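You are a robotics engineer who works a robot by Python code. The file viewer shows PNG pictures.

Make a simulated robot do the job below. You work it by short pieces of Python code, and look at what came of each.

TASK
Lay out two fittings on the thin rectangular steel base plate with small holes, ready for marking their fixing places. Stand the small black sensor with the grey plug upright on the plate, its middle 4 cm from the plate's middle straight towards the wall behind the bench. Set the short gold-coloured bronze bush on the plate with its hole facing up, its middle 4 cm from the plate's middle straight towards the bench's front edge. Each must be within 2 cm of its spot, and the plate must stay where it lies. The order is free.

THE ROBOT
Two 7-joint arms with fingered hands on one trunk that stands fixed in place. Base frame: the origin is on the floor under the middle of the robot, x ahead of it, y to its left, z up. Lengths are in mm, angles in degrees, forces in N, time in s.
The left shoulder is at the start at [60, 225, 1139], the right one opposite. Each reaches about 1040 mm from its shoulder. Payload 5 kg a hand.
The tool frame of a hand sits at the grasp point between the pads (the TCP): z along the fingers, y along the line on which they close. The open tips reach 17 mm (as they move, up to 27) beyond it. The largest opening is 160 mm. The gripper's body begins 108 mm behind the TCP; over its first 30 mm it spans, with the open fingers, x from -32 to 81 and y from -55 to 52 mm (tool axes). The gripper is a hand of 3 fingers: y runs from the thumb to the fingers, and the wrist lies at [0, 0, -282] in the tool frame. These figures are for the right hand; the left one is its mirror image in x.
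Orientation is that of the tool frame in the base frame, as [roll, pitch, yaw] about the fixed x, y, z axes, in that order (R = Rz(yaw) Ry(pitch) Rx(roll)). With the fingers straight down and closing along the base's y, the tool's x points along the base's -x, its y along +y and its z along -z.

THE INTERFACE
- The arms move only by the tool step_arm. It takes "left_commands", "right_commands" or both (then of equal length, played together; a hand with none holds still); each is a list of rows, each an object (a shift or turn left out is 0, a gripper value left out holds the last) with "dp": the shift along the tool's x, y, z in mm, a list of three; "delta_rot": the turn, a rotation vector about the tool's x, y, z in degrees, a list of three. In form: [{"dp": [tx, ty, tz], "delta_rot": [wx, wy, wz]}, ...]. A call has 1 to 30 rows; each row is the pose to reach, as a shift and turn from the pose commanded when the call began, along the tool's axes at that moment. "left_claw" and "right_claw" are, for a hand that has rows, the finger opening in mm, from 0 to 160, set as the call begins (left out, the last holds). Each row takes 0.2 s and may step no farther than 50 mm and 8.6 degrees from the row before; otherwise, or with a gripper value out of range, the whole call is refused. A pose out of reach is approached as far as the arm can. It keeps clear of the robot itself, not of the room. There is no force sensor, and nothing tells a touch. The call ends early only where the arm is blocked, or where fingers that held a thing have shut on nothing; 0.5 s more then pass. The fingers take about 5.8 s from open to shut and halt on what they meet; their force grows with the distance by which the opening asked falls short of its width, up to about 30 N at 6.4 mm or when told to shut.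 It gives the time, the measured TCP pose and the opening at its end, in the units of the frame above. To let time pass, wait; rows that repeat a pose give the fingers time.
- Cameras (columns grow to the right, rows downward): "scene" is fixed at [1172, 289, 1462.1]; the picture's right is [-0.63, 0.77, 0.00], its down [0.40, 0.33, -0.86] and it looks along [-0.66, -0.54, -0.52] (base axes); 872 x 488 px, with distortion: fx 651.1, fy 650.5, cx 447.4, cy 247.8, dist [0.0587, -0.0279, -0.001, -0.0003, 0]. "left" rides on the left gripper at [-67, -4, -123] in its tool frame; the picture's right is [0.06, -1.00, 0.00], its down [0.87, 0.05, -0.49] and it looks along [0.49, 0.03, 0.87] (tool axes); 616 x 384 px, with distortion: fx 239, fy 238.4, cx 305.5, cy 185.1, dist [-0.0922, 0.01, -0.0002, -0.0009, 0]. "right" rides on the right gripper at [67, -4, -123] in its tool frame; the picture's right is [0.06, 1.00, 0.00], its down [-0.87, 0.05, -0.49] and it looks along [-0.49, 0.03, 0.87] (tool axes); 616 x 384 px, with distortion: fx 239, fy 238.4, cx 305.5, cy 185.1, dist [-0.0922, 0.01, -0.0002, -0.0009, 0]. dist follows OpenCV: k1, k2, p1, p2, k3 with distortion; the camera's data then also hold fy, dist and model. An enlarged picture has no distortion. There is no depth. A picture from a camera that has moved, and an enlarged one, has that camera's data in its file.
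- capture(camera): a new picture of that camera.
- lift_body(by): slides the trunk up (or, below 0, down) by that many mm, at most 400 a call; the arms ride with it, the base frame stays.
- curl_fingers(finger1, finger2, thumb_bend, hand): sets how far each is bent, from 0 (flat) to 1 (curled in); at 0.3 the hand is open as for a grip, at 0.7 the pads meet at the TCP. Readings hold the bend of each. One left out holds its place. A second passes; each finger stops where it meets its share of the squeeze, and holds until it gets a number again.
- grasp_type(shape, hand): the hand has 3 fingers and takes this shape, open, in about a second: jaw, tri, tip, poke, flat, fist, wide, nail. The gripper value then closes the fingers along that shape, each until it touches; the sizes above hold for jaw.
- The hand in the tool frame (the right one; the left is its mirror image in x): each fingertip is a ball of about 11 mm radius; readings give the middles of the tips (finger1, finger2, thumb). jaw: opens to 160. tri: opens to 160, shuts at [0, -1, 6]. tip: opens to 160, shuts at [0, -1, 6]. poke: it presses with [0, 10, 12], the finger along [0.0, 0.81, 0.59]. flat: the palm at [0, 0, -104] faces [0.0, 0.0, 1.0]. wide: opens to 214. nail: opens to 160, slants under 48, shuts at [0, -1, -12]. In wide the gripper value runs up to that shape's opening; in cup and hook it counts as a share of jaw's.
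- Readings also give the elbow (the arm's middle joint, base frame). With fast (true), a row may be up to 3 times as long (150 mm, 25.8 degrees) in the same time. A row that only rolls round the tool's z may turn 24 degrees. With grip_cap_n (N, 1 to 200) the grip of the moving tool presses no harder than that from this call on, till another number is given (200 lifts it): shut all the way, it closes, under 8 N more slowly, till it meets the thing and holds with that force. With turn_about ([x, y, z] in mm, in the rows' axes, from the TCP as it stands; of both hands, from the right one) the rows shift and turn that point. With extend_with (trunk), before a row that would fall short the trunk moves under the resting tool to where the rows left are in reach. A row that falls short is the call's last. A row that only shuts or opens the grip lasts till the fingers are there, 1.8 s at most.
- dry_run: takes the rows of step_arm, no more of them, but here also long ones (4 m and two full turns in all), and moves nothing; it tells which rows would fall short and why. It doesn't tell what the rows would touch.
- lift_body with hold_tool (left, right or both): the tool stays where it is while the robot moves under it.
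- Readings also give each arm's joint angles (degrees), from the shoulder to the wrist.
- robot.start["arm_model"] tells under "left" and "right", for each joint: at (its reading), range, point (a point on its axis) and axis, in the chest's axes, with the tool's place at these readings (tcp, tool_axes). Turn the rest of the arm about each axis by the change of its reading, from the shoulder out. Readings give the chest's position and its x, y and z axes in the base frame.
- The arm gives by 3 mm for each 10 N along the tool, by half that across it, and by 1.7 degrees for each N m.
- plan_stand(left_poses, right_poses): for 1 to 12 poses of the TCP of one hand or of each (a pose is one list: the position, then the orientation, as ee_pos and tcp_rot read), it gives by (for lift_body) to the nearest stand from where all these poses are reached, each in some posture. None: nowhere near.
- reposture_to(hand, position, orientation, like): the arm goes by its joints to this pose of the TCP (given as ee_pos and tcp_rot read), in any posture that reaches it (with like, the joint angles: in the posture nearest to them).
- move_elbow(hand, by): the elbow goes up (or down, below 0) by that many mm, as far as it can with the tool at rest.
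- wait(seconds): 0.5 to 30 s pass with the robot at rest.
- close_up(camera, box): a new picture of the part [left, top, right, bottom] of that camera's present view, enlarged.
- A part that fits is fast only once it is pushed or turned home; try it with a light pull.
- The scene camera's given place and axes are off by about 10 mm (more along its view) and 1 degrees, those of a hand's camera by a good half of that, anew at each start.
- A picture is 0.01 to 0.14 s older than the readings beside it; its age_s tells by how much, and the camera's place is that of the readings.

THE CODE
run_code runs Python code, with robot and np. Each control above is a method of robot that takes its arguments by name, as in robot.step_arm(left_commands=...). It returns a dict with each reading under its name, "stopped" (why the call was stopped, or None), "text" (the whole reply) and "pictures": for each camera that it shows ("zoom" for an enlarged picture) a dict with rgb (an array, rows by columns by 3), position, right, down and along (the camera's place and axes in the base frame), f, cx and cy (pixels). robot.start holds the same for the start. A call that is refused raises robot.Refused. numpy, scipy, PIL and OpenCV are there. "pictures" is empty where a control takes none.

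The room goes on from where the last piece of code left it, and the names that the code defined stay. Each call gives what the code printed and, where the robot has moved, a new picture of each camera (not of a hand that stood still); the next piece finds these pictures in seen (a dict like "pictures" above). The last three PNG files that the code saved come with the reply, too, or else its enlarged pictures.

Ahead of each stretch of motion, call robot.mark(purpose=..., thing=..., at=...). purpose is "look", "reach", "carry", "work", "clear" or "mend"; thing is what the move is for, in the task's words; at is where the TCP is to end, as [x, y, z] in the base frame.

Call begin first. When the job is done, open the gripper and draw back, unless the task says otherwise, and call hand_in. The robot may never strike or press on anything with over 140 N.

Request:
begin()

```text
The code runs in /workdir/runs/start0.
clock: 0.0
left_ee_pos: [524.9, 87.3, 1135.3]
left_tcp_rot: [179.9, 0.0, -180.0]
left_grip_width: 160.0
left_shape: jaw
left_bend: [0.3, 0.3, 0.3]
left_fingertips: [[-15.1, 91.0, 6.2], [15.3, 90.9, 6.5], [-0.1, -92.2, 4.9]]
left_joint angles: [-27.8, 22.5, -2.8, 97.3, -42.0, 82.9, 99.1]
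left_elbow: [225.9, 265.6, 1503.7]
right_ee_pos: [498.2, -460.3, 1167.1]
right_tcp_rot: [-180.0, 0.0, -180.0]
right_grip_width: 159.9
right_shape: jaw
right_bend: [0.3, 0.3, 0.3]
right_fingertips: [[15.3, 89.6, 6.7], [-14.4, 89.7, 6.6], [0.2, -91.4, 5.0]]
right_joint angles: [19.2, 8.5, 5.2, 91.0, -47.8, 91.1, -126.9]
right_elbow: [153.3, -387.0, 1498.5]
trunk travel left (down, up): [-527.0, 63.0]
chest position: [0.8, 0.1, 1139.4]
chest axes: [[1.0, 0.0, -0.0001], [0.0, 1.0, 0.0001], [0.0001, -0.0001, 1.0]]
at 0 s; pictures: scene, right, left
```

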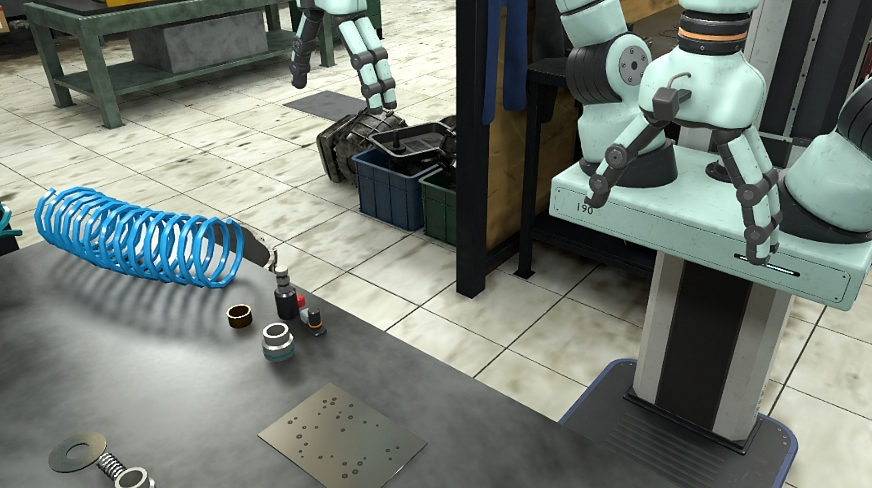

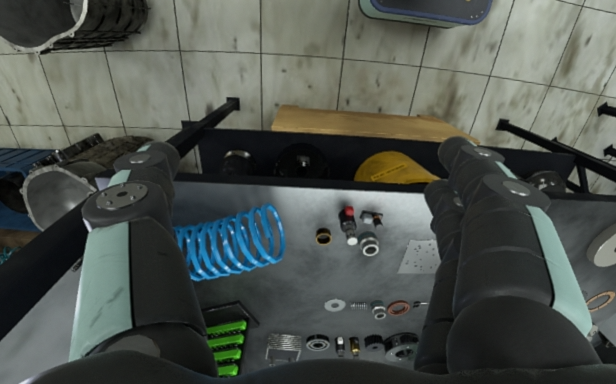

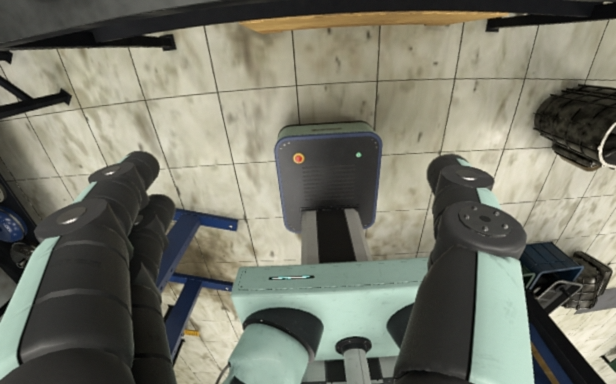

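```python
from PIL import Image
import cv2
for k,v in robot.start.items():
    if k not in('pictures','text'): print(k,v)
for k,v in robot.start['pictures'].items():
    print(k,{a:b for a,b in v.items() if a!='rgb'})
z1=robot.close_up(camera='scene',box=[210,250,360,380])
z2=robot.close_up(camera='right',box=[300,190,400,270])
z3=robot.close_up(camera='right',box=[250,280,450,384])
for i,z in enumerate([z1,z2,z3]):
    p=z['pictures']['zoom'];print({a:b for a,b in p.items() if a!='rgb'},p['rgb'].shape)
```

```text
stopped None
clock 0.0
left_ee_pos [524.9, 87.3, 1135.3]
left_tcp_rot [179.9, 0.0, -180.0]
left_grip_width 160.0
left_shape jaw
left_bend [0.3, 0.3, 0.3]
left_fingertips [[-15.1, 91.0, 6.2], [15.3, 90.9, 6.5], [-0.1, -92.2, 4.9]]
left_joint angles [-27.8, 22.5, -2.8, 97.3, -42.0, 82.9, 99.1]
left_elbow [225.9, 265.6, 1503.7]
right_ee_pos [498.2, -460.3, 1167.1]
right_tcp_rot [-180.0, 0.0, -180.0]
right_grip_width 159.9
right_shape jaw
right_bend [0.3, 0.3, 0.3]
right_fingertips [[15.3, 89.6, 6.7], [-14.4, 89.7, 6.6], [0.2, -91.4, 5.0]]
right_joint angles [19.2, 8.5, 5.2, 91.0, -47.8, 91.1, -126.9]
right_elbow [153.3, -387.0, 1498.5]
trunk travel left (down, up) [-527.0, 63.0]
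chest position [0.8, 0.1, 1139.4]
chest axes [[1.0, 0.0, -0.0001], [0.0, 1.0, 0.0001], [0.0001, -0.0001, 1.0]]
arm_model {'left': {'at': [-27.82, 22.51, -2.76, 97.29, -42.0, 82.94, 99.07], 'range': [[-129.0, 129.0], [-84.0, 118.0], [-147.0, 147.0], [2.0, 147.0], [-164.0, 164.0], [-164.0, 164.0], [-172.0, 172.0]], 'point': [[59.9, 166.3, -160.4], [59.9, 224.9, 0.1], [100.7, 242.9, 112.0], [228.5, 265.5, 364.4], [334.9, 211.0, 360.5], [524.5, 88.3, 278.3], [524.5, 88.3, 208.3]], 'axis': [[-0.0001, 0.343, 0.9394], [0.4667, 0.8308, -0.3033], [-0.3386, -0.149, -0.9291], [0.4268, 0.8556, -0.2928], [-0.7889, 0.5106, 0.3421], [0.1363, 0.8552, 0.5001], [-0.0002, 0.0002, 1.0]], 'slides': [False, False, False, False, False, False, False], 'tcp': [524.5, 88.3, -3.4], 'tool_axes': [[-1.0, 0.0, -0.0002], [0.0, 1.0, -0.0002], [0.0002, -0.0002, -1.0]]}, 'right': {'at': [19.18, 8.45, 5.16, 91.02, -47.81, 91.11, -126.93], 'range': [[-129.0, 129.0], [-84.0, 118.0], [-147.0, 147.0], [2.0, 147.0], [-164.0, 164.0], [-164.0, 164.0], [-172.0, 172.0]], 'point': [[59.9, -166.2, -160.3], [59.9, -224.7, 0.1], [76.6, -271.1, 110.1], [153.0, -385.9, 358.1], [267.3, -419.9, 366.9], [497.3, -460.1, 310.3], [497.4, -460.1, 240.3]], 'axis': [[0.0001, 0.3428, -0.9394], [0.3285, 0.8872, 0.3238], [0.1387, -0.3845, 0.9127], [0.2432, 0.9066, 0.3449], [0.9574, -0.1672, -0.2356], [0.5203, 0.6922, -0.5001], [0.0001, 0.0, -1.0]], 'slides': [False, False, False, False, False, False, False], 'tcp': [497.4, -460.1, 28.5], 'tool_axes': [[-1.0, -0.0001, -0.0001], [-0.0001, 1.0, 0.0], [0.0001, 0.0, -1.0]]}}
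scene {'position': array([1172. ,  289. , 1462.1]), 'right': array([-0.6345,  0.7729,  0.    ]), 'down': array([ 0.3987,  0.3273, -0.8567]), 'along': array([-0.6621, -0.5435, -0.5159]), 'f': 651.1, 'cx': 447.4, 'cy': 247.8, 'fy': 650.5, 'dist': array([ 0.0587, -0.0279, -0.001 , -0.0003,  0.    ]), 'model': 'radial', 'age_s': 0.103}
right {'position': array([ 430.5, -464.4, 1289.3]), 'right': array([-0.0625,  0.9981,  0.0015]), 'down': array([0.8703, 0.0538, 0.4894]), 'along': array([ 0.4884,  0.0319, -0.872 ]), 'f': 239.0, 'cx': 305.5, 'cy': 185.1, 'fy': 238.4, 'dist': array([-0.0922,  0.01  , -0.0002, -0.0009,  0.    ]), 'model': 'radial', 'age_s': 0.102}
left {'position': array([ 589.4,   83.6, 1259.2]), 'right': array([-0.0609, -0.9982,  0.0019]), 'down': array([-0.8695,  0.054 ,  0.491 ]), 'along': array([-0.4902,  0.0283, -0.8712]), 'f': 239.0, 'cx': 305.5, 'cy': 185.1, 'fy': 238.4, 'dist': array([-0.0922,  0.01  , -0.0002, -0.0009,  0.    ]), 'model': 'radial', 'age_s': 0.113}
{'position': array([1172. ,  289. , 1462.1]), 'right': array([-0.6345,  0.7729,  0.    ]), 'down': array([ 0.3987,  0.3273, -0.8567]), 'along': array([-0.6621, -0.5435, -0.5159]), 'f': 2444.4, 'cx': 1041.7, 'cy': -8.4, 'age_s': 0.103} (487, 872, 3)
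{'position': array([ 430.5, -464.4, 1289.3]), 'right': array([-0.0625,  0.9981,  0.0015]), 'down': array([0.8703, 0.0538, 0.4894]), 'along': array([ 0.4884,  0.0319, -0.872 ]), 'f': 1112.7, 'cx': 94.4, 'cy': -22.8, 'age_s': 0.102} (385, 616, 3)
{'position': array([ 430.5, -464.4, 1289.3]), 'right': array([-0.0625,  0.9981,  0.0015]), 'down': array([0.8703, 0.0538, 0.4894]), 'along': array([ 0.4884,  0.0319, -0.872 ]), 'f': 664.0, 'cx': 165.6, 'cy': -252.6, 'age_s': 0.102} (385, 616, 3)
at 0 s; pictures: 002_zoom.png, 003_zoom.png, 004_zoom.png
```

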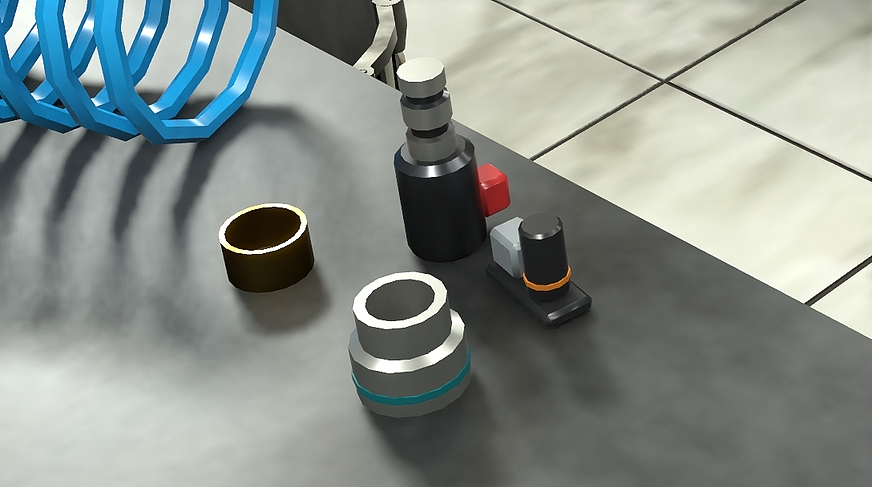

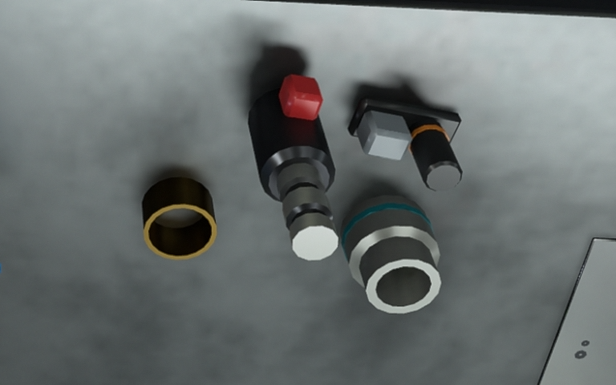

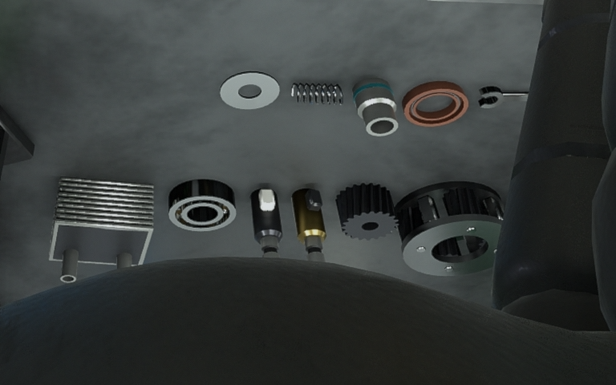

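```python
Z1,Z2,Z3=[z['pictures']['zoom'] for z in (z1,z2,z3)]
Z4=robot.close_up(camera='scene',box=[240,365,450,488])['pictures']['zoom']
Z5=robot.close_up(camera='right',box=[370,220,470,290])['pictures']['zoom']
Z6=robot.close_up(camera='scene',box=[280,285,350,345])['pictures']['zoom']
def ray(c,u,v):
    if 'dist' in c:
        K=np.array([[c['f'],0,c['cx']],[0,c['fy'],c['cy']],[0,0,1.]])
        x,y=cv2.undistortPoints(np.array([[[u,v]]],float),K,np.array(c['dist']))[0,0]
    else:
        x=(u-c['cx'])/c['f'];y=(v-c['cy'])/c['f']
    d=x*np.array(c['right'])+y*np.array(c['down'])+np.array(c['along'])
    return np.array(c['position']),d/np.linalg.norm(d)
def tri(*obs):
    A=np.zeros((3,3));b=np.zeros(3);rs=[ray(*o) for o in obs]
    for p,d in rs:
        M=np.eye(3)-np.outer(d,d);A+=M;b+=M@p
    X=np.linalg.solve(A,b)
    return X.round(1),[round(float(np.linalg.norm(np.cross(X-p,d))),1) for p,d in rs]
def onz(c,u,v,z):
    p,d=ray(c,u,v);return (p+d*(z-p[2])/d[2]).round(1)
def proj(c,X):
    q=np.array(X,float)-c['position'];x,y,z=q@c['right'],q@c['down'],q@c['along']
    if 'dist' in c:
        K=np.array([[c['f'],0,c['cx']],[0,c['fy'],c['cy']],[0,0,1.]])
        return cv2.projectPoints(np.array([[x,y,z]]),np.zeros(3),np.zeros(3),K,np.array(c['dist']))[0][0,0]
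    return np.array([c['cx']+c['f']*x/z,c['cy']+c['f']*y/z])
print('bush top',tri((Z1,263,228),(Z2,180,231)))
print('valve top',tri((Z1,421,70),(Z2,315,242)))
print('fitting top',tri((Z1,401,300),(Z2,403,286)))
print('sensor top',tri((Z1,541,223),(Z2,444,177)))
```

```text
bush top (array([ 779.4, -407. ,  906.8]), [5.8, 5.8])
valve top (array([ 726.7, -365.3,  968.8]), [6.7, 6.7])
fitting top (array([ 787.4, -308.6,  927.1]), [6.4, 6.4])
sensor top (array([ 725.5, -304.8,  927.4]), [7.4, 7.4])
at 0 s; pictures: 005_zoom.png, 006_zoom.png, 007_zoom.png
```

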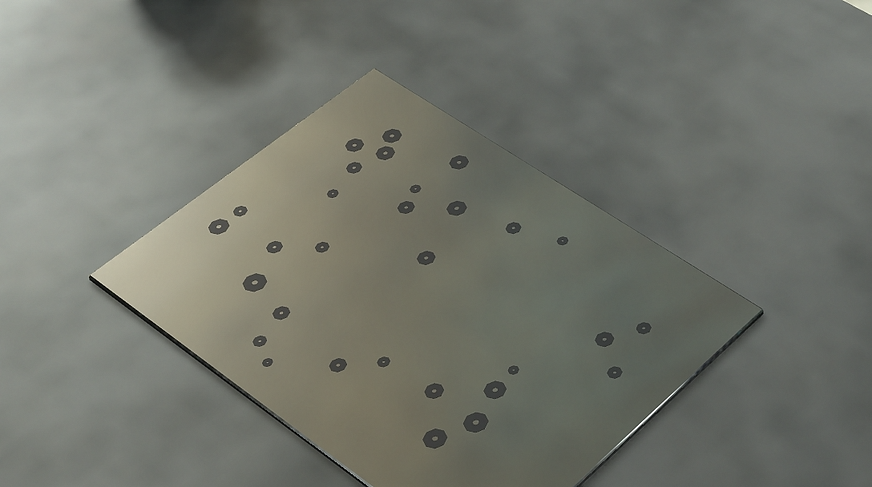

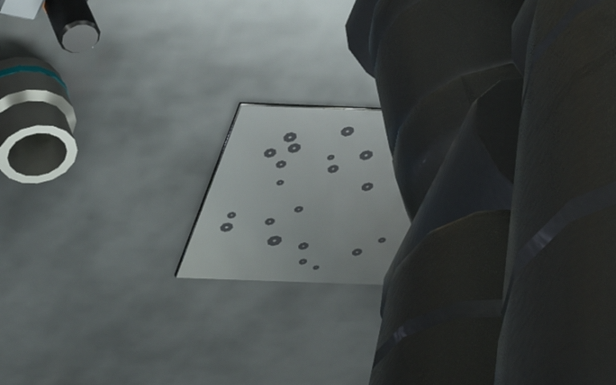

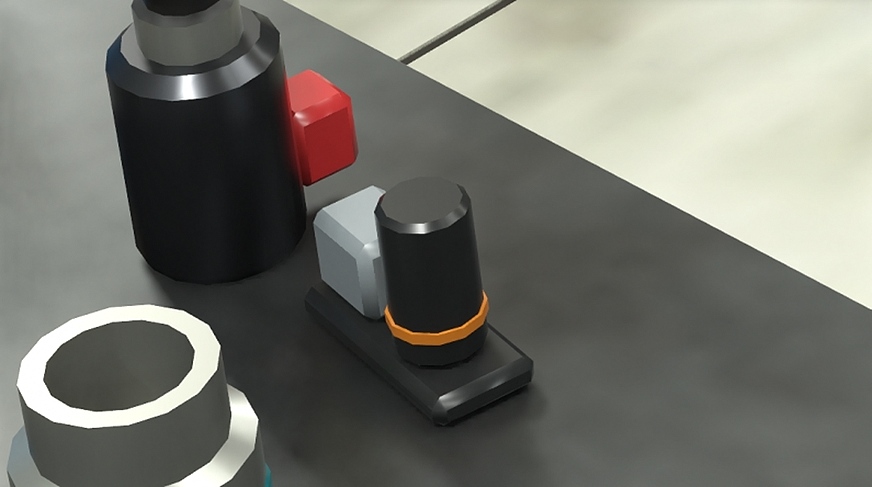

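```python
pairs=[((374,68),(240,102)),((89,276),(175,277)),((391.5,135.5),(290,137)),((354.5,145),(269.5,153)),((385,153),(294,148)),((459,162),(347.5,131.5)),((218.5,227),(226,227)),((254.5,282.5),(274,241)),((426,258),(367,186.5)),((338,365),(356.5,252)),((456.5,208),(365.5,155))]
for a,b in pairs: print(tri((Z4,*a),(Z5,*b)))
S=robot.start['pictures']['scene'];Rr=robot.start['pictures']['right']
for z in (880,885,890):
    print(z,[onz(Z4,*p,z) for p in [(374,68),(89,276),(763,311),(370,486),(577,486)]])
    print('edge',[onz(S,*p,z) for p in [(300,287),(470,376),(680,485)]],[onz(Rr,*p,z) for p in [(180,181),(300,187),(420,193),(600,205)]])
```

```text
(array([ 784.2, -211.2,  892.9]), [7.3, 7.3])
(array([ 896.5, -209.7,  893.1]), [5.9, 5.9])
(array([ 801.9, -183.7,  894.2]), [7.1, 7.1])
(array([ 812.1, -189.6,  894. ]), [6.8, 6.8])
(array([ 808.3, -179.8,  894.2]), [7.0, 7.0])
(array([ 796.5, -159.5,  894.5]), [7.1, 7.1])
(array([ 860.4, -195.3,  893.7]), [6.3, 6.3])
(array([ 867.7, -170.2,  894.1]), [6.3, 6.3])
(array([ 829.4, -139. ,  894.3]), [6.8, 6.8])
(array([ 872.3, -128.9,  894.3]), [6.4, 6.4])
(array([ 810.1, -146.5,  894.4]), [7.0, 7.0])
880 [array([ 779.9, -228.9,  880. ]), array([ 893.2, -227. ,  880. ]), array([777.1, -64.5, 880. ]), array([ 890.9, -106.5,  880. ]), array([855.4, -63.3, 880. ])]
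edge [array([ 664.2, -427.3,  880. ]), array([656.9, -95.7, 880. ]), array([648. , 181.2, 880. ])] [array([ 665.8, -699.5,  880. ]), array([ 664.7, -460. ,  880. ]), array([ 663.9, -213.8,  880. ]), array([671.5, 279.8, 880. ])]
885 [array([ 783.3, -224.4,  885. ]), array([ 895.5, -222.6,  885. ]), array([780.5, -61.5, 885. ]), array([ 893.3, -103.1,  885. ]), array([858.1, -60.2, 885. ])]
edge [array([ 668.6, -421.2,  885. ]), array([661.3, -92.4, 885. ]), array([652.5, 182.2, 885. ])] [array([ 662.9, -696.6,  885. ]), array([ 661.9, -460. ,  885. ]), array([ 661. , -216.9,  885. ]), array([668.5, 270.7, 885. ])]
890 [array([ 786.6, -220. ,  890. ]), array([ 897.9, -218.1,  890. ]), array([783.8, -58.4, 890. ]), array([895.7, -99.7, 890. ]), array([860.8, -57.2, 890. ])]
edge [array([ 673., -415.,  890.]), array([665.8, -89.1, 890. ]), array([657. , 183.1, 890. ])] [array([ 660.1, -693.8,  890. ]), array([ 659. , -460.1,  890. ]), array([ 658.2, -220. ,  890. ]), array([665.6, 261.6, 890. ])]
at 0 s; pictures: none, as the robot has not moved
```

```python
from scipy.spatial.transform import Rotation as Rot
Z7=robot.close_up(camera='scene',box=[560,80,820,280])['pictures']['zoom']
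Z8=robot.close_up(camera='scene',box=[250,0,450,120])['pictures']['zoom']
Z9=robot.close_up(camera='right',box=[350,200,395,235])['pictures']['zoom']
R0=np.diag([-1.,1,-1])
def Rt(yaw,tilt):  # tilt: fingers point toward +x (before yaw)
    return Rot.from_euler('z',yaw,degrees=True).as_matrix()@Rot.from_euler('y',-tilt,degrees=True).as_matrix()@R0
def rpy(R): return Rot.from_matrix(R).as_euler('xyz',degrees=True).round(2).tolist()
print(Rt(0,15).round(2))
for name,p,yaw,t in [('bush',[779,-407,908],0,0),('bush',[779,-407,908],0,5),('bushp',[800,-135,910],0,0),('bushp',[800,-135,910],0,5),('sens',[725,-310,925],-100,15),('sensp',[880,-135,925],0,12),('sensp',[880,-135,925],0,15),('sensp',[880,-135,925],0,18),('sensp',[880,-135,925],-20,18)]:
    r=robot.plan_stand(right_poses=[p+rpy(Rt(yaw,t))]);print(name,yaw,t,r['text'])
```

```text
[[-0.97  0.    0.26]
 [ 0.    1.    0.  ]
 [-0.26  0.   -0.97]]
bush 0 0 by: None
bush 0 5 by: 0.0
bushp 0 0 by: None
bushp 0 5 by: None
sens -100 15 by: 0.0
sensp 0 12 by: None
sensp 0 15 by: None
sensp 0 18 by: None
sensp -20 18 by: None
at 0 s; pictures: scene, 008_zoom.png, 009_zoom.png, 010_zoom.png
```

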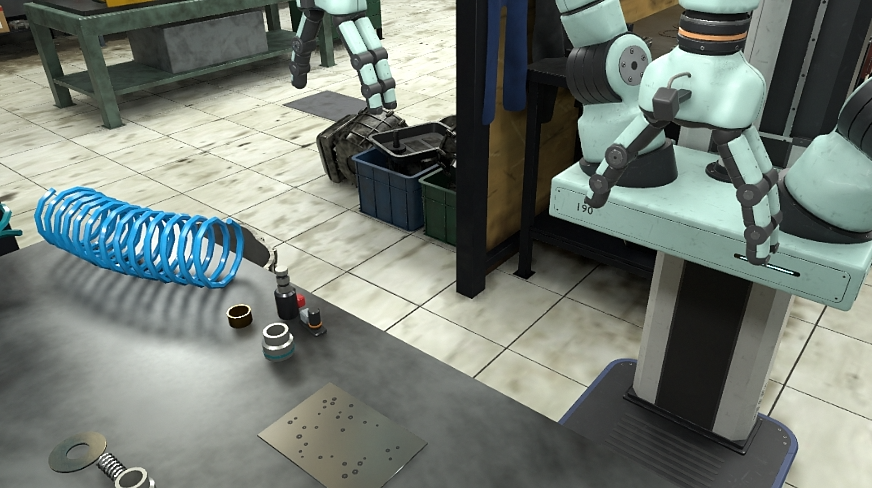

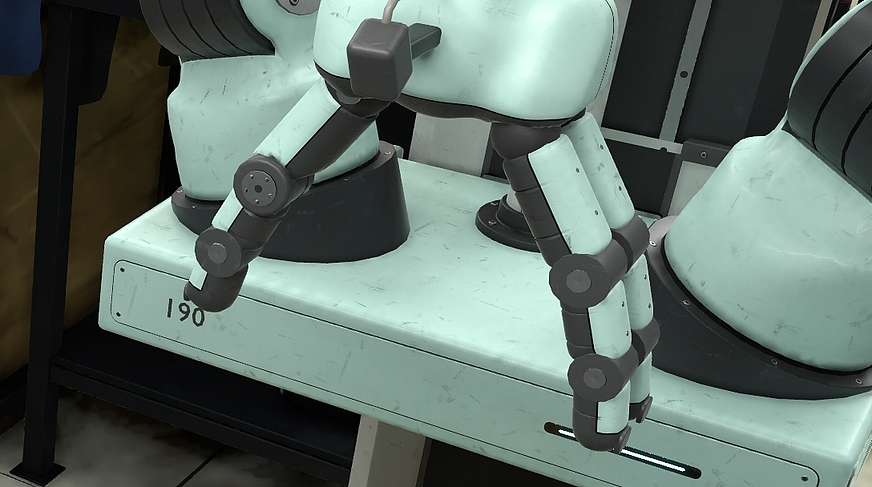

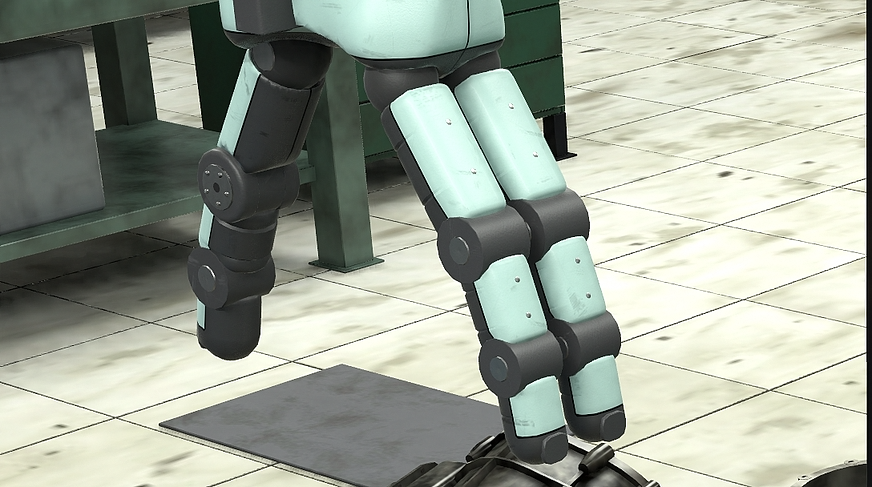

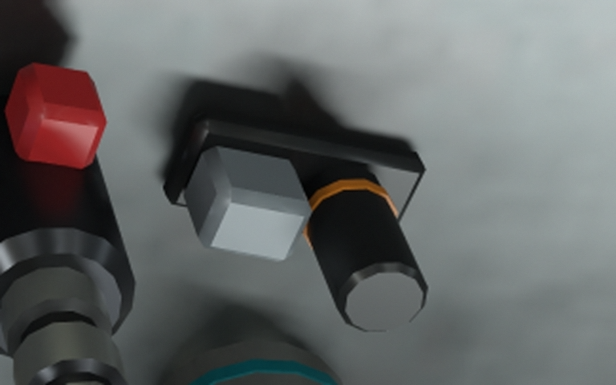

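```python
from scipy.optimize import least_squares
AM=robot.start['arm_model']['right']
def fk(q,chest=np.array([0.8,0.1,1139.4]),full=False):
    R=np.eye(3);t=np.zeros(3);pts=[]
    for i in range(7):
        a=np.array(AM['axis'][i]);a=a/np.linalg.norm(a);p=np.array(AM['point'][i])
        pts.append(R@p+t+chest)
        Ri=Rot.from_rotvec(a*np.radians(q[i]-AM['at'][i])).as_matrix()
        t=R@(p-Ri@p)+t;R=R@Ri
    P=R@np.array(AM['tcp'])+t+chest;RR=R@np.array(AM['tool_axes']).T
    return (P,RR,pts) if full else (P,RR)
q0=np.array(AM['at'])
for e in (2,10,20,30,40,60,90):
    q=q0.copy();q[3]=e;P,RR,pts=fk(q,full=True);print(e,np.linalg.norm(pts[5]-pts[1]).round(1))
for name,p,yaw,ts in [('bushp',[800,-135,910],0,(6,8,10,12)),('sensp',[880,-135,925],0,(20,22,24,26,28)),('sensp',[870,-135,925],5,(20,22,24,26,28))]:
  for t in ts:
    R=Rt(yaw,t);w=np.array(p)-282*R[:,2]
    r=robot.plan_stand(right_poses=[p+rpy(R)]);print(name,p,yaw,t,r['text'],np.linalg.norm(w-[60.7,-224.6,1139.5]).round(1))
```

```text
2 756.2
10 758.8
20 757.0
30 749.5
40 736.2
60 693.1
90 589.9
bushp [800, -135, 910] 0 6 by: 0.0 717.3
bushp [800, -135, 910] 0 8 by: 0.0 707.5
bushp [800, -135, 910] 0 10 by: 0.0 697.8
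bushp [800, -135, 910] 0 12 by: 0.0 688.1
sensp [880, -135, 925] 0 20 by: None 730.1
sensp [880, -135, 925] 0 22 by: None 720.8
sensp [880, -135, 925] 0 24 by: 0.0 711.6
sensp [880, -135, 925] 0 26 by: 0.0 702.5
sensp [880, -135, 925] 0 28 by: 0.0 693.6
sensp [870, -135, 925] 5 20 by: 0.0 719.6
sensp [870, -135, 925] 5 22 by: 0.0 710.2
sensp [870, -135, 925] 5 24 by: 0.0 700.9
sensp [870, -135, 925] 5 26 by: 0.0 691.8
sensp [870, -135, 925] 5 28 by: 0.0 682.8
at 0 s; pictures: scene
```

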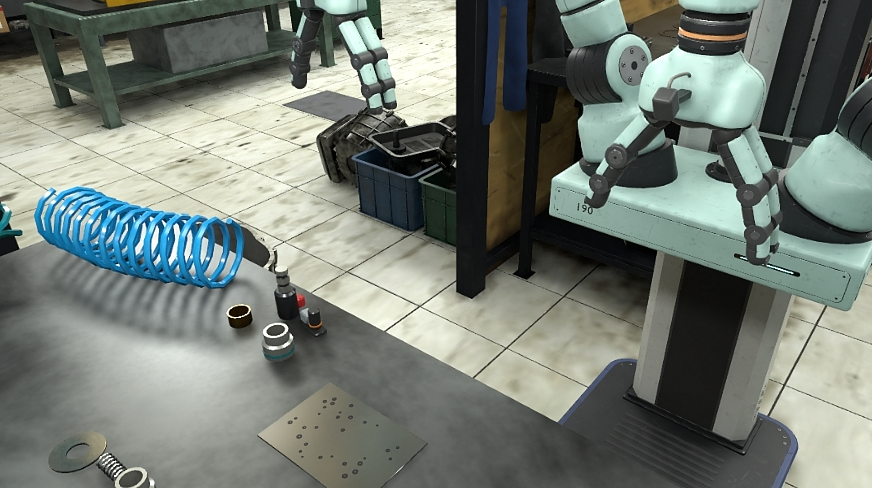

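```python
from scipy.spatial.transform import Slerp
def pose_of(r): return np.array(r['right_ee_pos'],float),Rot.from_euler('xyz',r['right_tcp_rot'],degrees=True).as_matrix()
cmdP,cmdR=pose_of(robot.start)
def rows_for(poses):
    return [{'dp':(cmdR.T@(np.array(p,float)-cmdP)).tolist(),'delta_rot':Rot.from_matrix(cmdR.T@R).as_rotvec(degrees=True).tolist()} for p,R in poses]
def dry(poses):
    r=robot.dry_run(right_commands=rows_for(poses));return r['text']
print(dry([([779,-407,1000],Rt(0,3)),([779,-407,908],Rt(0,3)),([779,-407,1000],Rt(0,3)),([800,-135,1000],Rt(0,3)),([800,-135,910],Rt(0,3))]))
for t in (14,16,18,20,22):
    print(t,dry([([880,-135,980],Rt(5,t)),([880,-135,925],Rt(5,t))]))
```

```text
every row is in reach
right fingertips at the last pose, as now bent (base frame): [[785.0, -45.0, 903.0], [815.0, -45.0, 904.0], [800.0, -227.0, 905.0]]
14 right hand would fall short: row 1 (row 1: the arm is stretched; short by 8.0 mm and 0.0 degrees; another posture of the arm reaches the last pose; with extend_with the robot looks for a place from which the rows are in reach)
right fingertips at the last pose, as now bent (base frame): [[859.0, -46.0, 915.0], [888.0, -44.0, 922.0], [888.0, -226.0, 921.0]]
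16 every row is in reach
right fingertips at the last pose, as now bent (base frame): [[859.0, -46.0, 915.0], [888.0, -44.0, 923.0], [889.0, -226.0, 921.0]]
18 every row is in reach
right fingertips at the last pose, as now bent (base frame): [[859.0, -46.0, 914.0], [888.0, -44.0, 923.0], [889.0, -226.0, 921.0]]
20 every row is in reach
right fingertips at the last pose, as now bent (base frame): [[860.0, -46.0, 914.0], [888.0, -44.0, 924.0], [889.0, -226.0, 921.0]]
22 every row is in reach
right fingertips at the last pose, as now bent (base frame): [[860.0, -46.0, 913.0], [888.0, -44.0, 925.0], [889.0, -226.0, 921.0]]
at 0 s; pictures: scene
```

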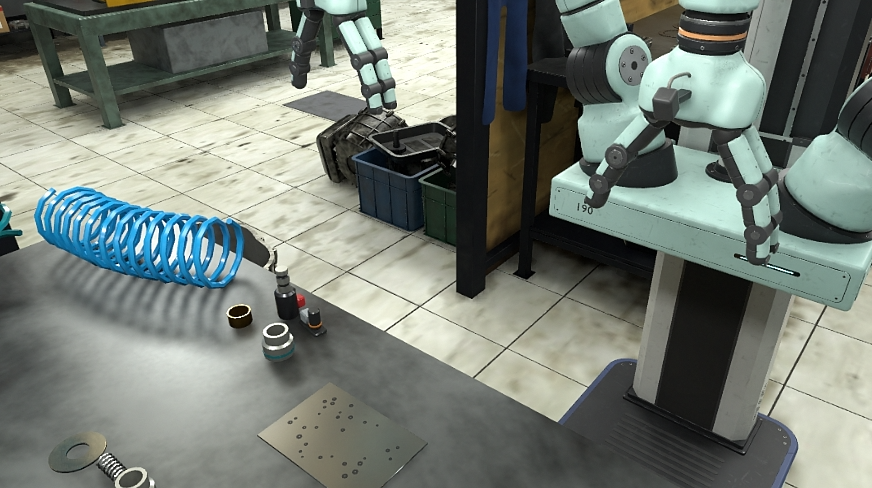

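```python
Za=robot.close_up(camera='scene',box=[150,200,300,330])['pictures']['zoom']
Zb=robot.close_up(camera='right',box=[220,190,350,280])['pictures']['zoom']
for z in (890,940,990): print(z,onz(Rr,285,240,z),onz(Rr,270,205,z),onz(Rr,275,263,z),onz(S,243,245,z),onz(S,220,287,z),onz(S,225,219,z))
```

```text
890 [ 796.4 -486.3  890. ] [ 704.6 -518.3  890. ] [ 871.2 -508.8  890. ] [ 651.9 -588.9  890. ] [ 750.3 -509.7  890. ] [ 616.6 -691.8  890. ]
940 [ 750.6 -483.6  940. ] [ 670.2 -511.5  940. ] [ 816.  -503.3  940. ] [ 697.4 -512.1  940. ] [ 787.2 -439.9  940. ] [ 665.2 -606.1  940. ]
990 [ 704.8 -480.8  990. ] [ 635.9 -504.8  990. ] [ 760.8 -497.7  990. ] [ 742.8 -435.4  990. ] [ 824.  -370.1  990. ] [ 713.7 -520.4  990. ]
at 0 s; pictures: 043_zoom.png, 044_zoom.png
```

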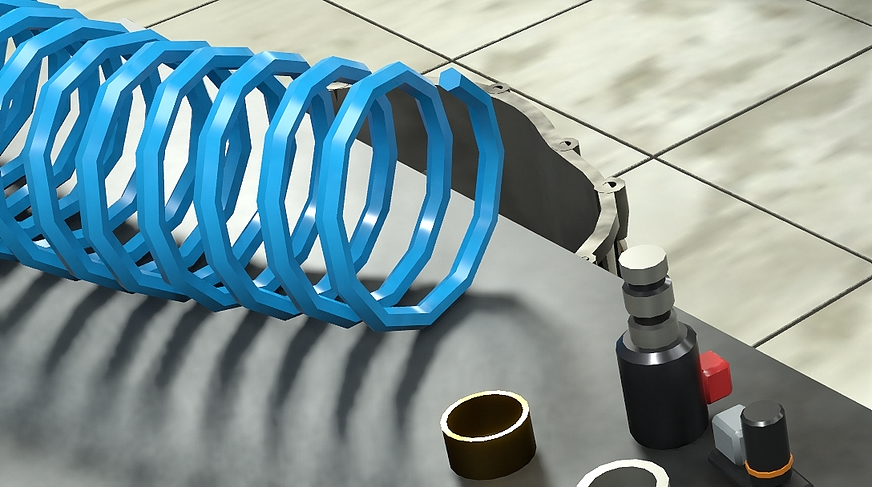

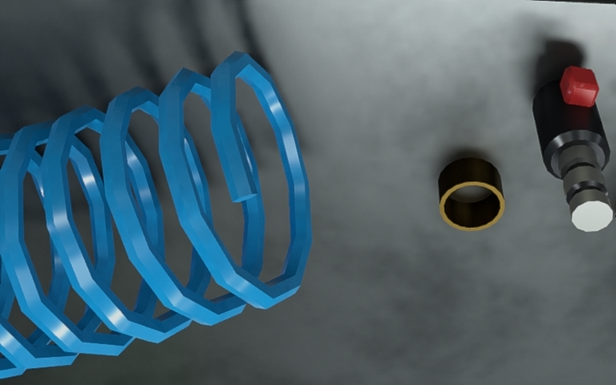

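```python
from scipy.interpolate import CubicSpline,PchipInterpolator
def path(way,n,ease=True):
    P=[cmdP]+[np.array(p,float) for p,_ in way];Rs=[cmdR]+[R for _,R in way]
    d=[0]
    for i in range(1,len(P)):
        d.append(d[-1]+max(np.linalg.norm(P[i]-P[i-1]),4*np.degrees(Rot.from_matrix(Rs[i-1].T@Rs[i]).magnitude()),1e-3))
    d=np.array(d)/d[-1]
    f=PchipInterpolator(d,np.array(P));sl=Slerp(d,Rot.from_matrix(Rs))
    u=np.arange(1,n+1)/n
    s=0.35*u+0.65*(3*u**2-2*u**3) if ease else u
    s=np.clip(s,0,1)
    return [(f(x),sl(x).as_matrix()) for x in s]
def go(poses,claw=None,**kw):
    global cmdP,cmdR,last
    a=dict(right_commands=rows_for(poses),**kw)
    if claw is not None:a['right_claw']=claw
    r=robot.step_arm(**a);last=r
    cmdP,cmdR=np.array(poses[-1][0],float),poses[-1][1]
    P,R=pose_of(r)
    print('stopped',r['stopped'],'t',r['clock'],'pos',P,'err',(P-cmdP).round(1),'rot err',Rot.from_matrix(cmdR.T@R).as_rotvec(degrees=True).round(1),'w',r['right_grip_width'],'tips',r['right_fingertips'],'q',r['right_joint angles'],'chest',r['chest position'])
    if r['stopped']: print(r['text'])
    return r
RB=Rt(-35,5)
H=np.array([779,-407,908.])-110*RB[:,2]
ps=path([(H,RB)],16)
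print(dry(ps))
robot.mark(purpose='reach',thing='bronze bush',at=[779,-407,908])
r=go(ps,claw=52)
```

```text
every row is in reach
right fingertips at the last pose, as now bent (base frame): [[810.0, -319.0, 1010.0], [835.0, -337.0, 1012.0], [718.0, -477.0, 1013.0]]
stopped None t 3.7 pos [ 770.7 -400.7 1017. ] err [-0.4  0.8 -0.6] rot err [ 0.   0.4 -0. ] w 52.5 tips [[15.1, 36.6, 6.0], [-14.6, 36.5, 6.3], [0.0, -37.6, 4.6]] q [8.0, 52.7, -0.2, 44.8, -49.3, 90.7, -86.3] chest [0.9, 0.1, 1139.4]
at 4 s; pictures: scene, right
```

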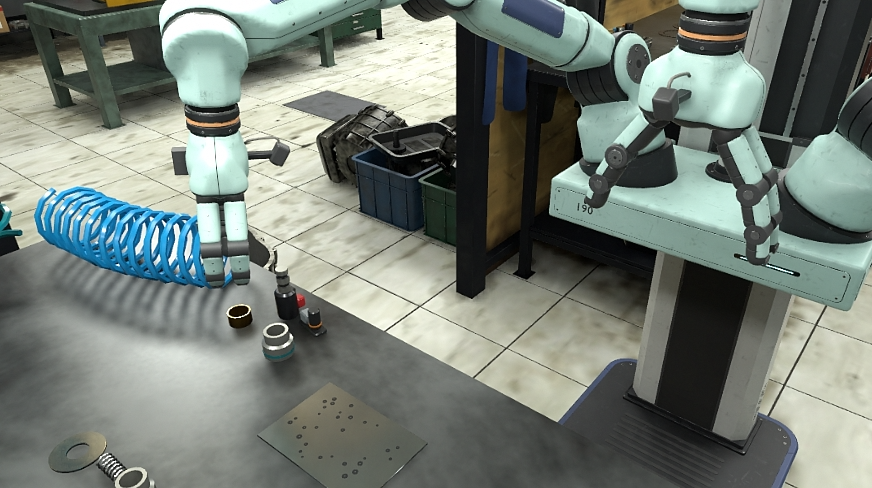

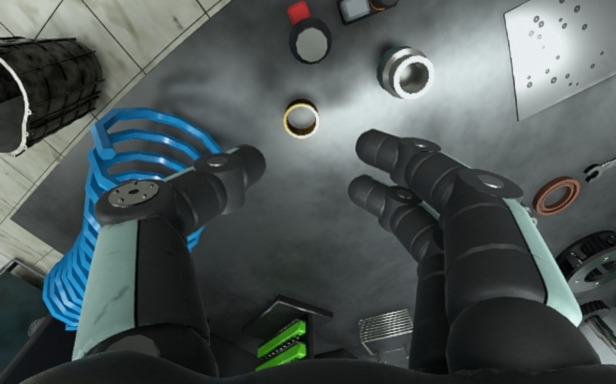

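```python
C1=seen['right'];pose1=pose_of(last)
Y1=robot.close_up(camera='right',box=[250,85,350,150])['pictures']['zoom']
Y2=robot.close_up(camera='right',box=[270,0,450,112])['pictures']['zoom']
Y3=robot.close_up(camera='right',box=[416,0,616,125])['pictures']['zoom']
```

```text
at 4 s; pictures: 048_zoom.png, 049_zoom.png, 050_zoom.png
```

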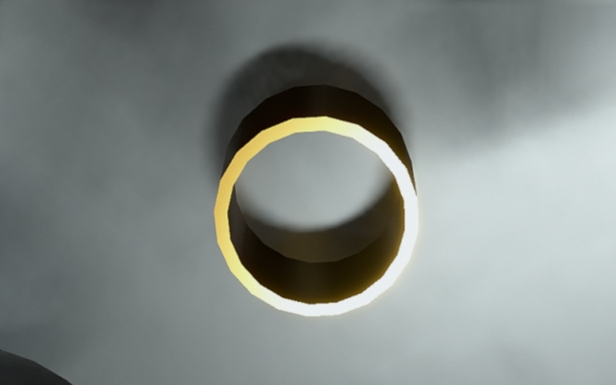

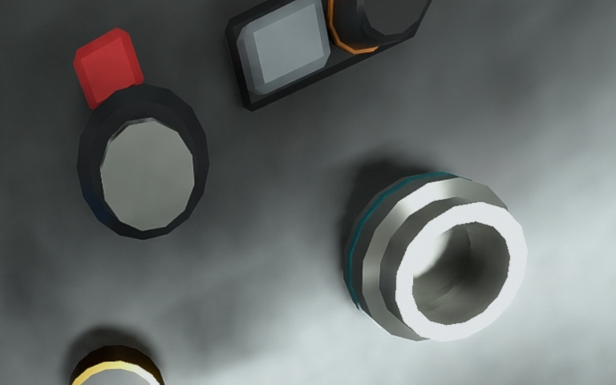

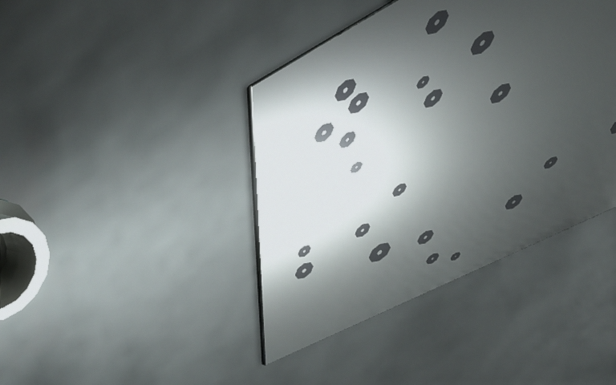

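```python
Y4=robot.close_up(camera='right',box=[210,105,410,230])['pictures']['zoom']
Y5=robot.close_up(camera='scene',box=[160,225,310,335])['pictures']['zoom']
tips1=[pose1[0]+pose1[1]@np.array(t) for t in last['right_fingertips']]
def sphere_outline(c,X,rad):
    d=np.array(X)-c['position'];L=np.linalg.norm(d);d/=L
    a=np.cross(d,[0,0,1.]) if abs(d[2])<.9 else np.cross(d,[1.,0,0]);a/=np.linalg.norm(a);b=np.cross(d,a)
    return np.array([proj(c,X+rad*(np.cos(t)*a+np.sin(t)*b)) for t in np.linspace(0,2*np.pi,40)])
def draw(c,polys,name,sc=2,gam=0.6):
    im=(255*(c['rgb']/255.)**gam).astype(np.uint8);im=cv2.resize(im,None,fx=sc,fy=sc,interpolation=cv2.INTER_CUBIC)
    for p in polys: cv2.polylines(im,[np.round((np.array(p)+.5)*sc-.5).astype(np.int32)],True,(255,0,0),1,cv2.LINE_AA)
    Image.fromarray(im).save(name)
draw(Y4,[sphere_outline(Y4,t,11) for t in tips1],'a.png')
draw(Y5,[sphere_outline(Y5,t,11) for t in tips1],'b.png')
print([proj(Y4,t).round(1) for t in tips1],[proj(Y5,t).round(1) for t in tips1])
```

```text
[array([489.1, 157.3]), array([461.1, 286.2]), array([105.2, 210. ])] [array([502.6, 161.8]), array([396. , 170.3]), array([446.8,  39.5])]
at 4 s; pictures: a.png, b.png
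```

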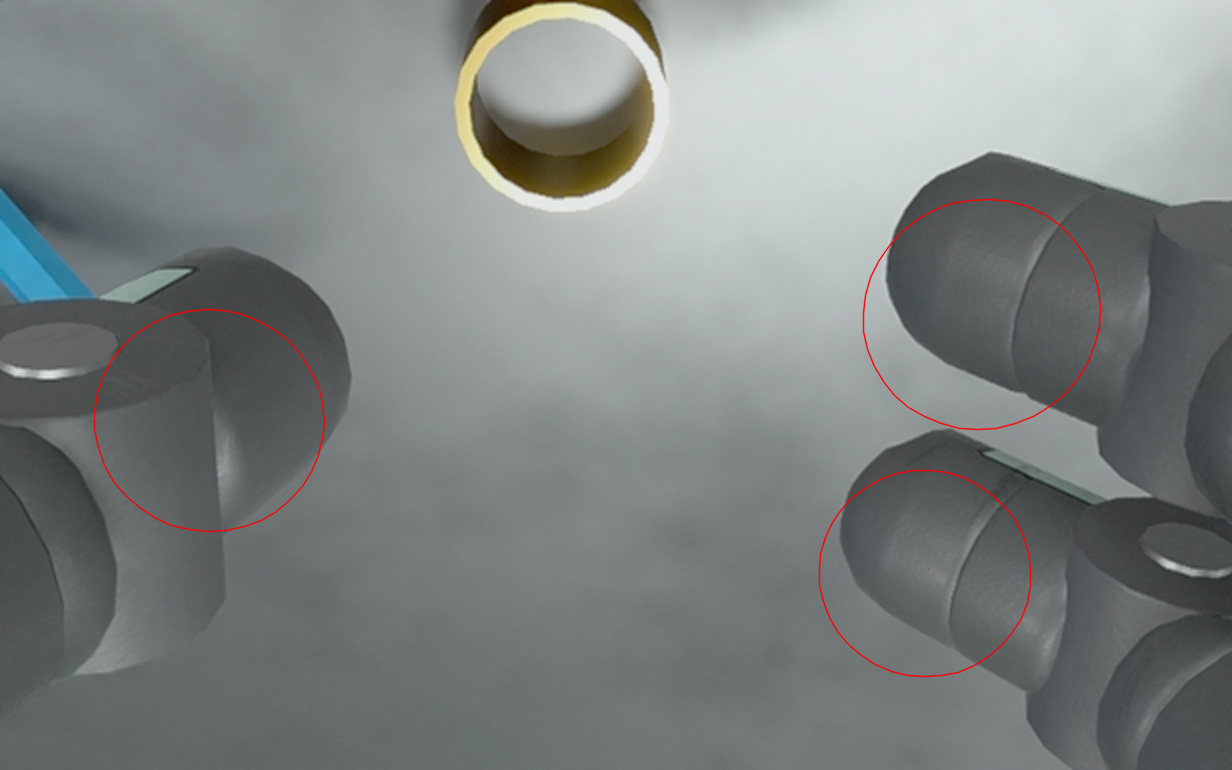

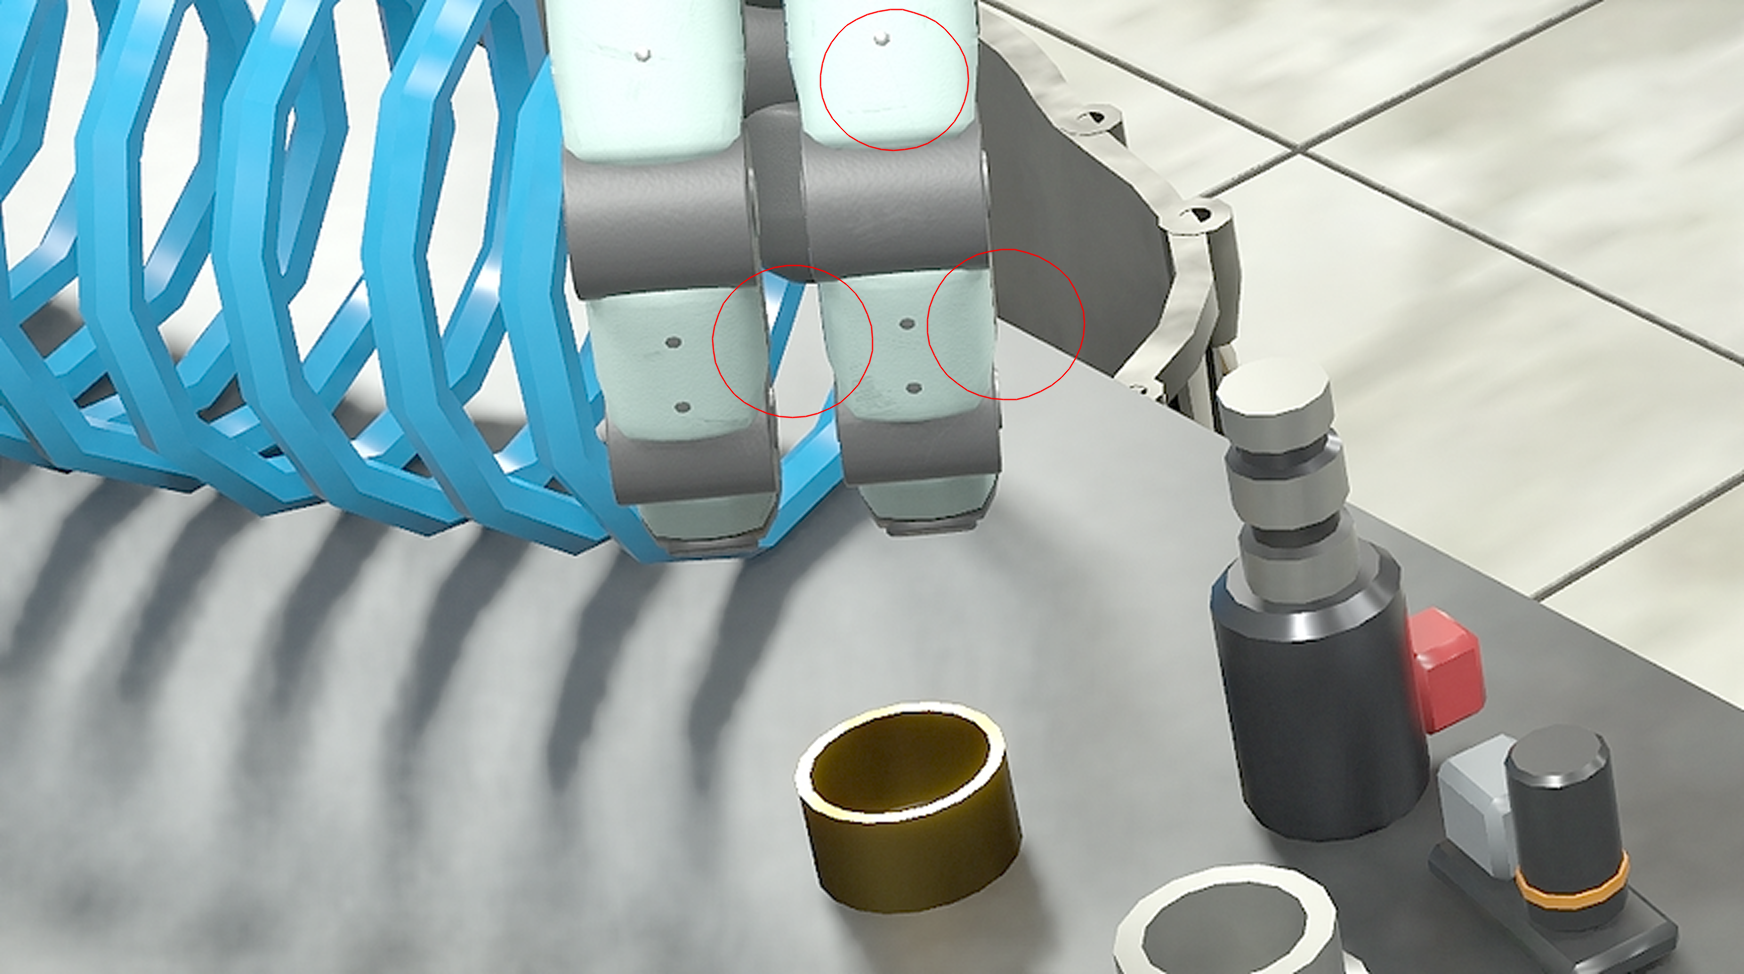

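```python
OBS=[] # (point name, cam dict, kind, view id, u, v, sigma px)
def add(n,c,k,vid,u,v,s=1.): OBS.append((n,c,k,vid,u,v,s))
y3=[(251,87),(265,364),(345.5,90),(324,132),(358.5,103),(437,22),(304,270.5),(379.5,252.5),(500.5,93),(513.5,202),(482.5,42.5)]
for i,((a,b),c) in enumerate(zip(pairs,y3)):
    add(f'p{i}',Z4,'s',0,*a);add(f'p{i}',Z5,'h',0,*b);add(f'p{i}',Y3,'h',1,*c)
for n,a,b,c,cc in [('bush',(263,228),(180,231),(317,217),Y1),('valve',(421,70),(315,242),(148,178),Y2),('fit',(401,300),(403,286),(461,273),Y2)]:
    add(n,Z1,'s',0,*a);add(n,Z2,'h',0,*b);add(n,cc,'h',1,*c,1.5)
add('sens',Z1,'s',0,541,223);add('sens',Z2,'h',0,444,177)
KN=[(tips1[0],Y4,'h',None,501,136,3,3),(tips1[1],Y4,'h',None,472,266,3,3),(tips1[2],Y4,'h',None,116,189,4,4),(tips1[0],Y5,'s',None,459,222,5,12),(tips1[1],Y5,'s',None,350,231,5,12)]
def corr(c,x,xv=None):
    A=np.array([c['right'],c['down'],c['along']]).T
    if xv is not None:x=x+xv
    B=A@Rot.from_rotvec(x[3:],degrees=True).as_matrix()
    d=dict(c);d['position']=c['position']+A@x[:3];d['right'],d['down'],d['along']=B.T;return d
def BA():
    global XS,XH,XV,PT
    names=sorted({o[0] for o in OBS});nv=max(o[3] for o in OBS)+1
    X0=np.array([tri(*[(o[1],o[4],o[5]) for o in OBS if o[0]==n])[0] for n in names])
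    def un(x): return x[:6],x[6:12],x[12:12+6*nv].reshape(-1,6),dict(zip(names,x[12+6*nv:].reshape(-1,3)))
    def res(x):
        xs,xh,xv,P=un(x);r=[xs/[7,7,12,.8,.8,.8],xh/[4,4,6,.5,.5,.5],(xv/[.4,.4,.4,.07,.07,.07]).ravel()]
        cache={}
        for n,c,k,vid,u,v,s in OBS:
            if id(c) not in cache: cache[id(c)]=corr(c,xs) if k=='s' else corr(c,xh,xv[vid])
            r.append((proj(cache[id(c)],P[n])-[u,v])/s)
        for X,c,k,_,u,v,su,sv in KN: r.append((proj(corr(c,xs if k=='s' else xh),X)-[u,v])/[su,sv])
        zs=np.array([P[n][2] for n in names if n[0]=='p']);r.append((zs-zs.mean())/0.2)
        return np.concatenate(r)
    s=least_squares(res,np.r_[np.zeros(12+6*nv),X0.ravel()])
    XS,XH,XV,PT=un(s.x);sd=un(np.sqrt(np.diag(np.linalg.inv(s.jac.T@s.jac))))
    print('cost',s.cost,len(s.fun),'\nscene',XS.round(2),'\nhand',XH.round(2),sd[1].round(2))
    for n in names: print(n,PT[n].round(1),sd[3][n].round(1))
BA()
cs=lambda c:corr(c,XS)
ch=lambda c,v=None:corr(c,XH,None if v is None else XV[v])
```

```text
cost 10.635679699941733 133 
scene [ 3.96 -4.01 -4.54  0.55  0.6   0.95] 
hand [-3.29  2.44 -0.86 -0.62  0.32  0.2 ] [0.63 0.48 1.25 0.11 0.15 0.2 ]
bush [ 768.5 -406.6  925.1] [0.8 0.7 1.4]
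fit [ 778.2 -309.8  942.8] [0.9 0.7 1.3]
p0 [ 778.8 -211.9  908. ] [1.1 1.  1.5]
p1 [ 889.3 -211.9  908.1] [1.3 1.1 1.5]
p10 [ 805.5 -147.5  908.2] [1.3 1.2 1.5]
p2 [ 796.5 -184.9  908.2] [1.2 1.1 1.5]
p3 [ 806.2 -190.9  908.2] [1.2 1.1 1.5]
p4 [ 802.9 -181.   908.2] [1.2 1.1 1.5]
p5 [ 791.8 -160.5  908.2] [1.3 1.2 1.5]
p6 [ 854.  -197.2  908.2] [1.3 1.1 1.5]
p7 [ 861.9 -172.1  908.2] [1.4 1.2 1.5]
p8 [ 824.9 -140.2  908.1] [1.4 1.3 1.5]
p9 [ 867.6 -130.7  908.1] [1.5 1.3 1.5]
sens [ 717.4 -305.6  942.9] [0.9 0.8 1.4]
valve [ 716.2 -366.1  985. ] [0.8 0.6 1.3]
at 4 s; pictures: none, as the robot has not moved
```

```python
c=ch(Y1,1)
pp=[onz(c,*p,925.1) for p in [(215,217),(418,217),(317,117),(317,317)]];print(pp,np.linalg.norm(pp[0]-pp[1]),np.linalg.norm(pp[2]-pp[3]))
def circ(c,X,r): return np.array([proj(c,np.array(X)+r*np.array([np.cos(t),np.sin(t),0])) for t in np.linspace(0,2*np.pi,48)])
for z in (904,905,906,907): print(z,circ(cs(Z1),[768.5,-406.6,z],15.6)[:,1].max())
c=cs(Z4)
cor=[onz(c,*p,908.2) for p in [(374,68),(89,276),(763,311),(374,486),(574,486)]];print(cor)
print('middle',(cor[1]+cor[2])/2)
print('edge',[onz(cs(S),*p,906) for p in [(300,287),(470,376),(680,485)]],[onz(ch(Rr,0),*p,906) for p in [(180,181),(300,187),(420,193),(600,205)]])
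# sensor features
F={'plug top far(-y,+x)':((316,218),(210,246)),}
print('flange',[onz(ch(Y2,1),*p,911) for p in [(227,20),(248,109),(417,38)]])
print('flange Z9',[onz(ch(Z9,0),*p,911) for p in [(205,135),(172,204),(422,172)]])
print('flange Z6',[onz(cs(Z6),*p,911) for p in [(308,291),(440,407),(532,360)]])
for z in (926,929,932):
  print('plug',z,[onz(ch(Y2,1),*p,z) for p in [(253,32),(310,5),(322,53),(268,82)]],[onz(ch(Z9,0),*p,z) for p in [(230,203),(305,216),(287,259),(211,246)]])
print('cyl',[onz(cs(Z6),*p,941) for p in [(374,210),(471,203)]], 'ring',[onz(cs(Z6),*p,918) for p in [(385,315),(489,303)]])
```

```text
[array([ 760.1, -420.4,  925.1]), array([ 776.8, -393.1,  925.1]), array([ 755.3, -398.5,  925.1]), array([ 782.8, -415.7,  925.1])] 32.002812376414596 32.43593686021725
904 298.05283564055566
905 295.9320779321248
906 293.8089778565343
907 291.6835315309389
[array([ 779. , -211.6,  908.2]), array([ 889.5, -211.6,  908.2]), array([780.5, -50.3, 908.2]), array([889.5, -92.4, 908.2]), array([857.1, -50.9, 908.2])]
middle [ 835.   -130.95  908.2 ]
edge [array([ 658.6, -409. ,  906. ]), array([660.9, -80.3, 906. ]), array([660.2, 190.4, 906. ])] [array([ 658.3, -686.8,  906. ]), array([ 658.4, -460.9,  906. ]), array([ 658.7, -226.7,  906. ]), array([668.4, 249. , 906. ])]
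flange [array([ 702.7, -333.3,  911. ]), array([ 721.6, -336.8,  911. ]), array([ 730.6, -294.3,  911. ])]
flange Z9 [array([ 706.9, -332.4,  911. ]), array([ 723.1, -335.7,  911. ]), array([ 713.1, -290.4,  911. ])]
flange Z6 [array([ 720.9, -337.1,  911. ]), array([ 728.7, -294. ,  911. ]), array([ 710.3, -291.3,  911. ])]
plug 926 [array([ 708. , -331.2,  926. ]), array([ 710.4, -318. ,  926. ]), array([ 720., -319.,  926.]), array([ 718.3, -332.2,  926. ])] [array([ 710.8, -330.5,  926. ]), array([ 713. , -316.3,  926. ]), array([ 723. , -317.6,  926. ]), array([ 720.8, -332.1,  926. ])]
plug 929 [array([ 707.9, -331.7,  929. ]), array([ 710.4, -318.6,  929. ]), array([ 719.8, -319.7,  929. ]), array([ 718.1, -332.7,  929. ])] [array([ 708.5, -331.6,  929. ]), array([ 710.7, -317.6,  929. ]), array([ 720.6, -318.9,  929. ]), array([ 718.4, -333.2,  929. ])]
plug 932 [array([ 707.9, -332.1,  932. ]), array([ 710.3, -319.3,  932. ]), array([ 719.6, -320.3,  932. ]), array([ 718. , -333.1,  932. ])] [array([ 706.3, -332.7,  932. ]), array([ 708.4, -318.8,  932. ]), array([ 718.2, -320.1,  932. ]), array([ 716. , -334.3,  932. ])]
cyl [array([ 723.2, -311.8,  941. ]), array([ 711.8, -300.3,  941. ])] ring [array([ 722.9, -313.4,  918. ]), array([ 709.7, -301.8,  918. ])]
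at 4 s; pictures: none, as the robot has not moved
```

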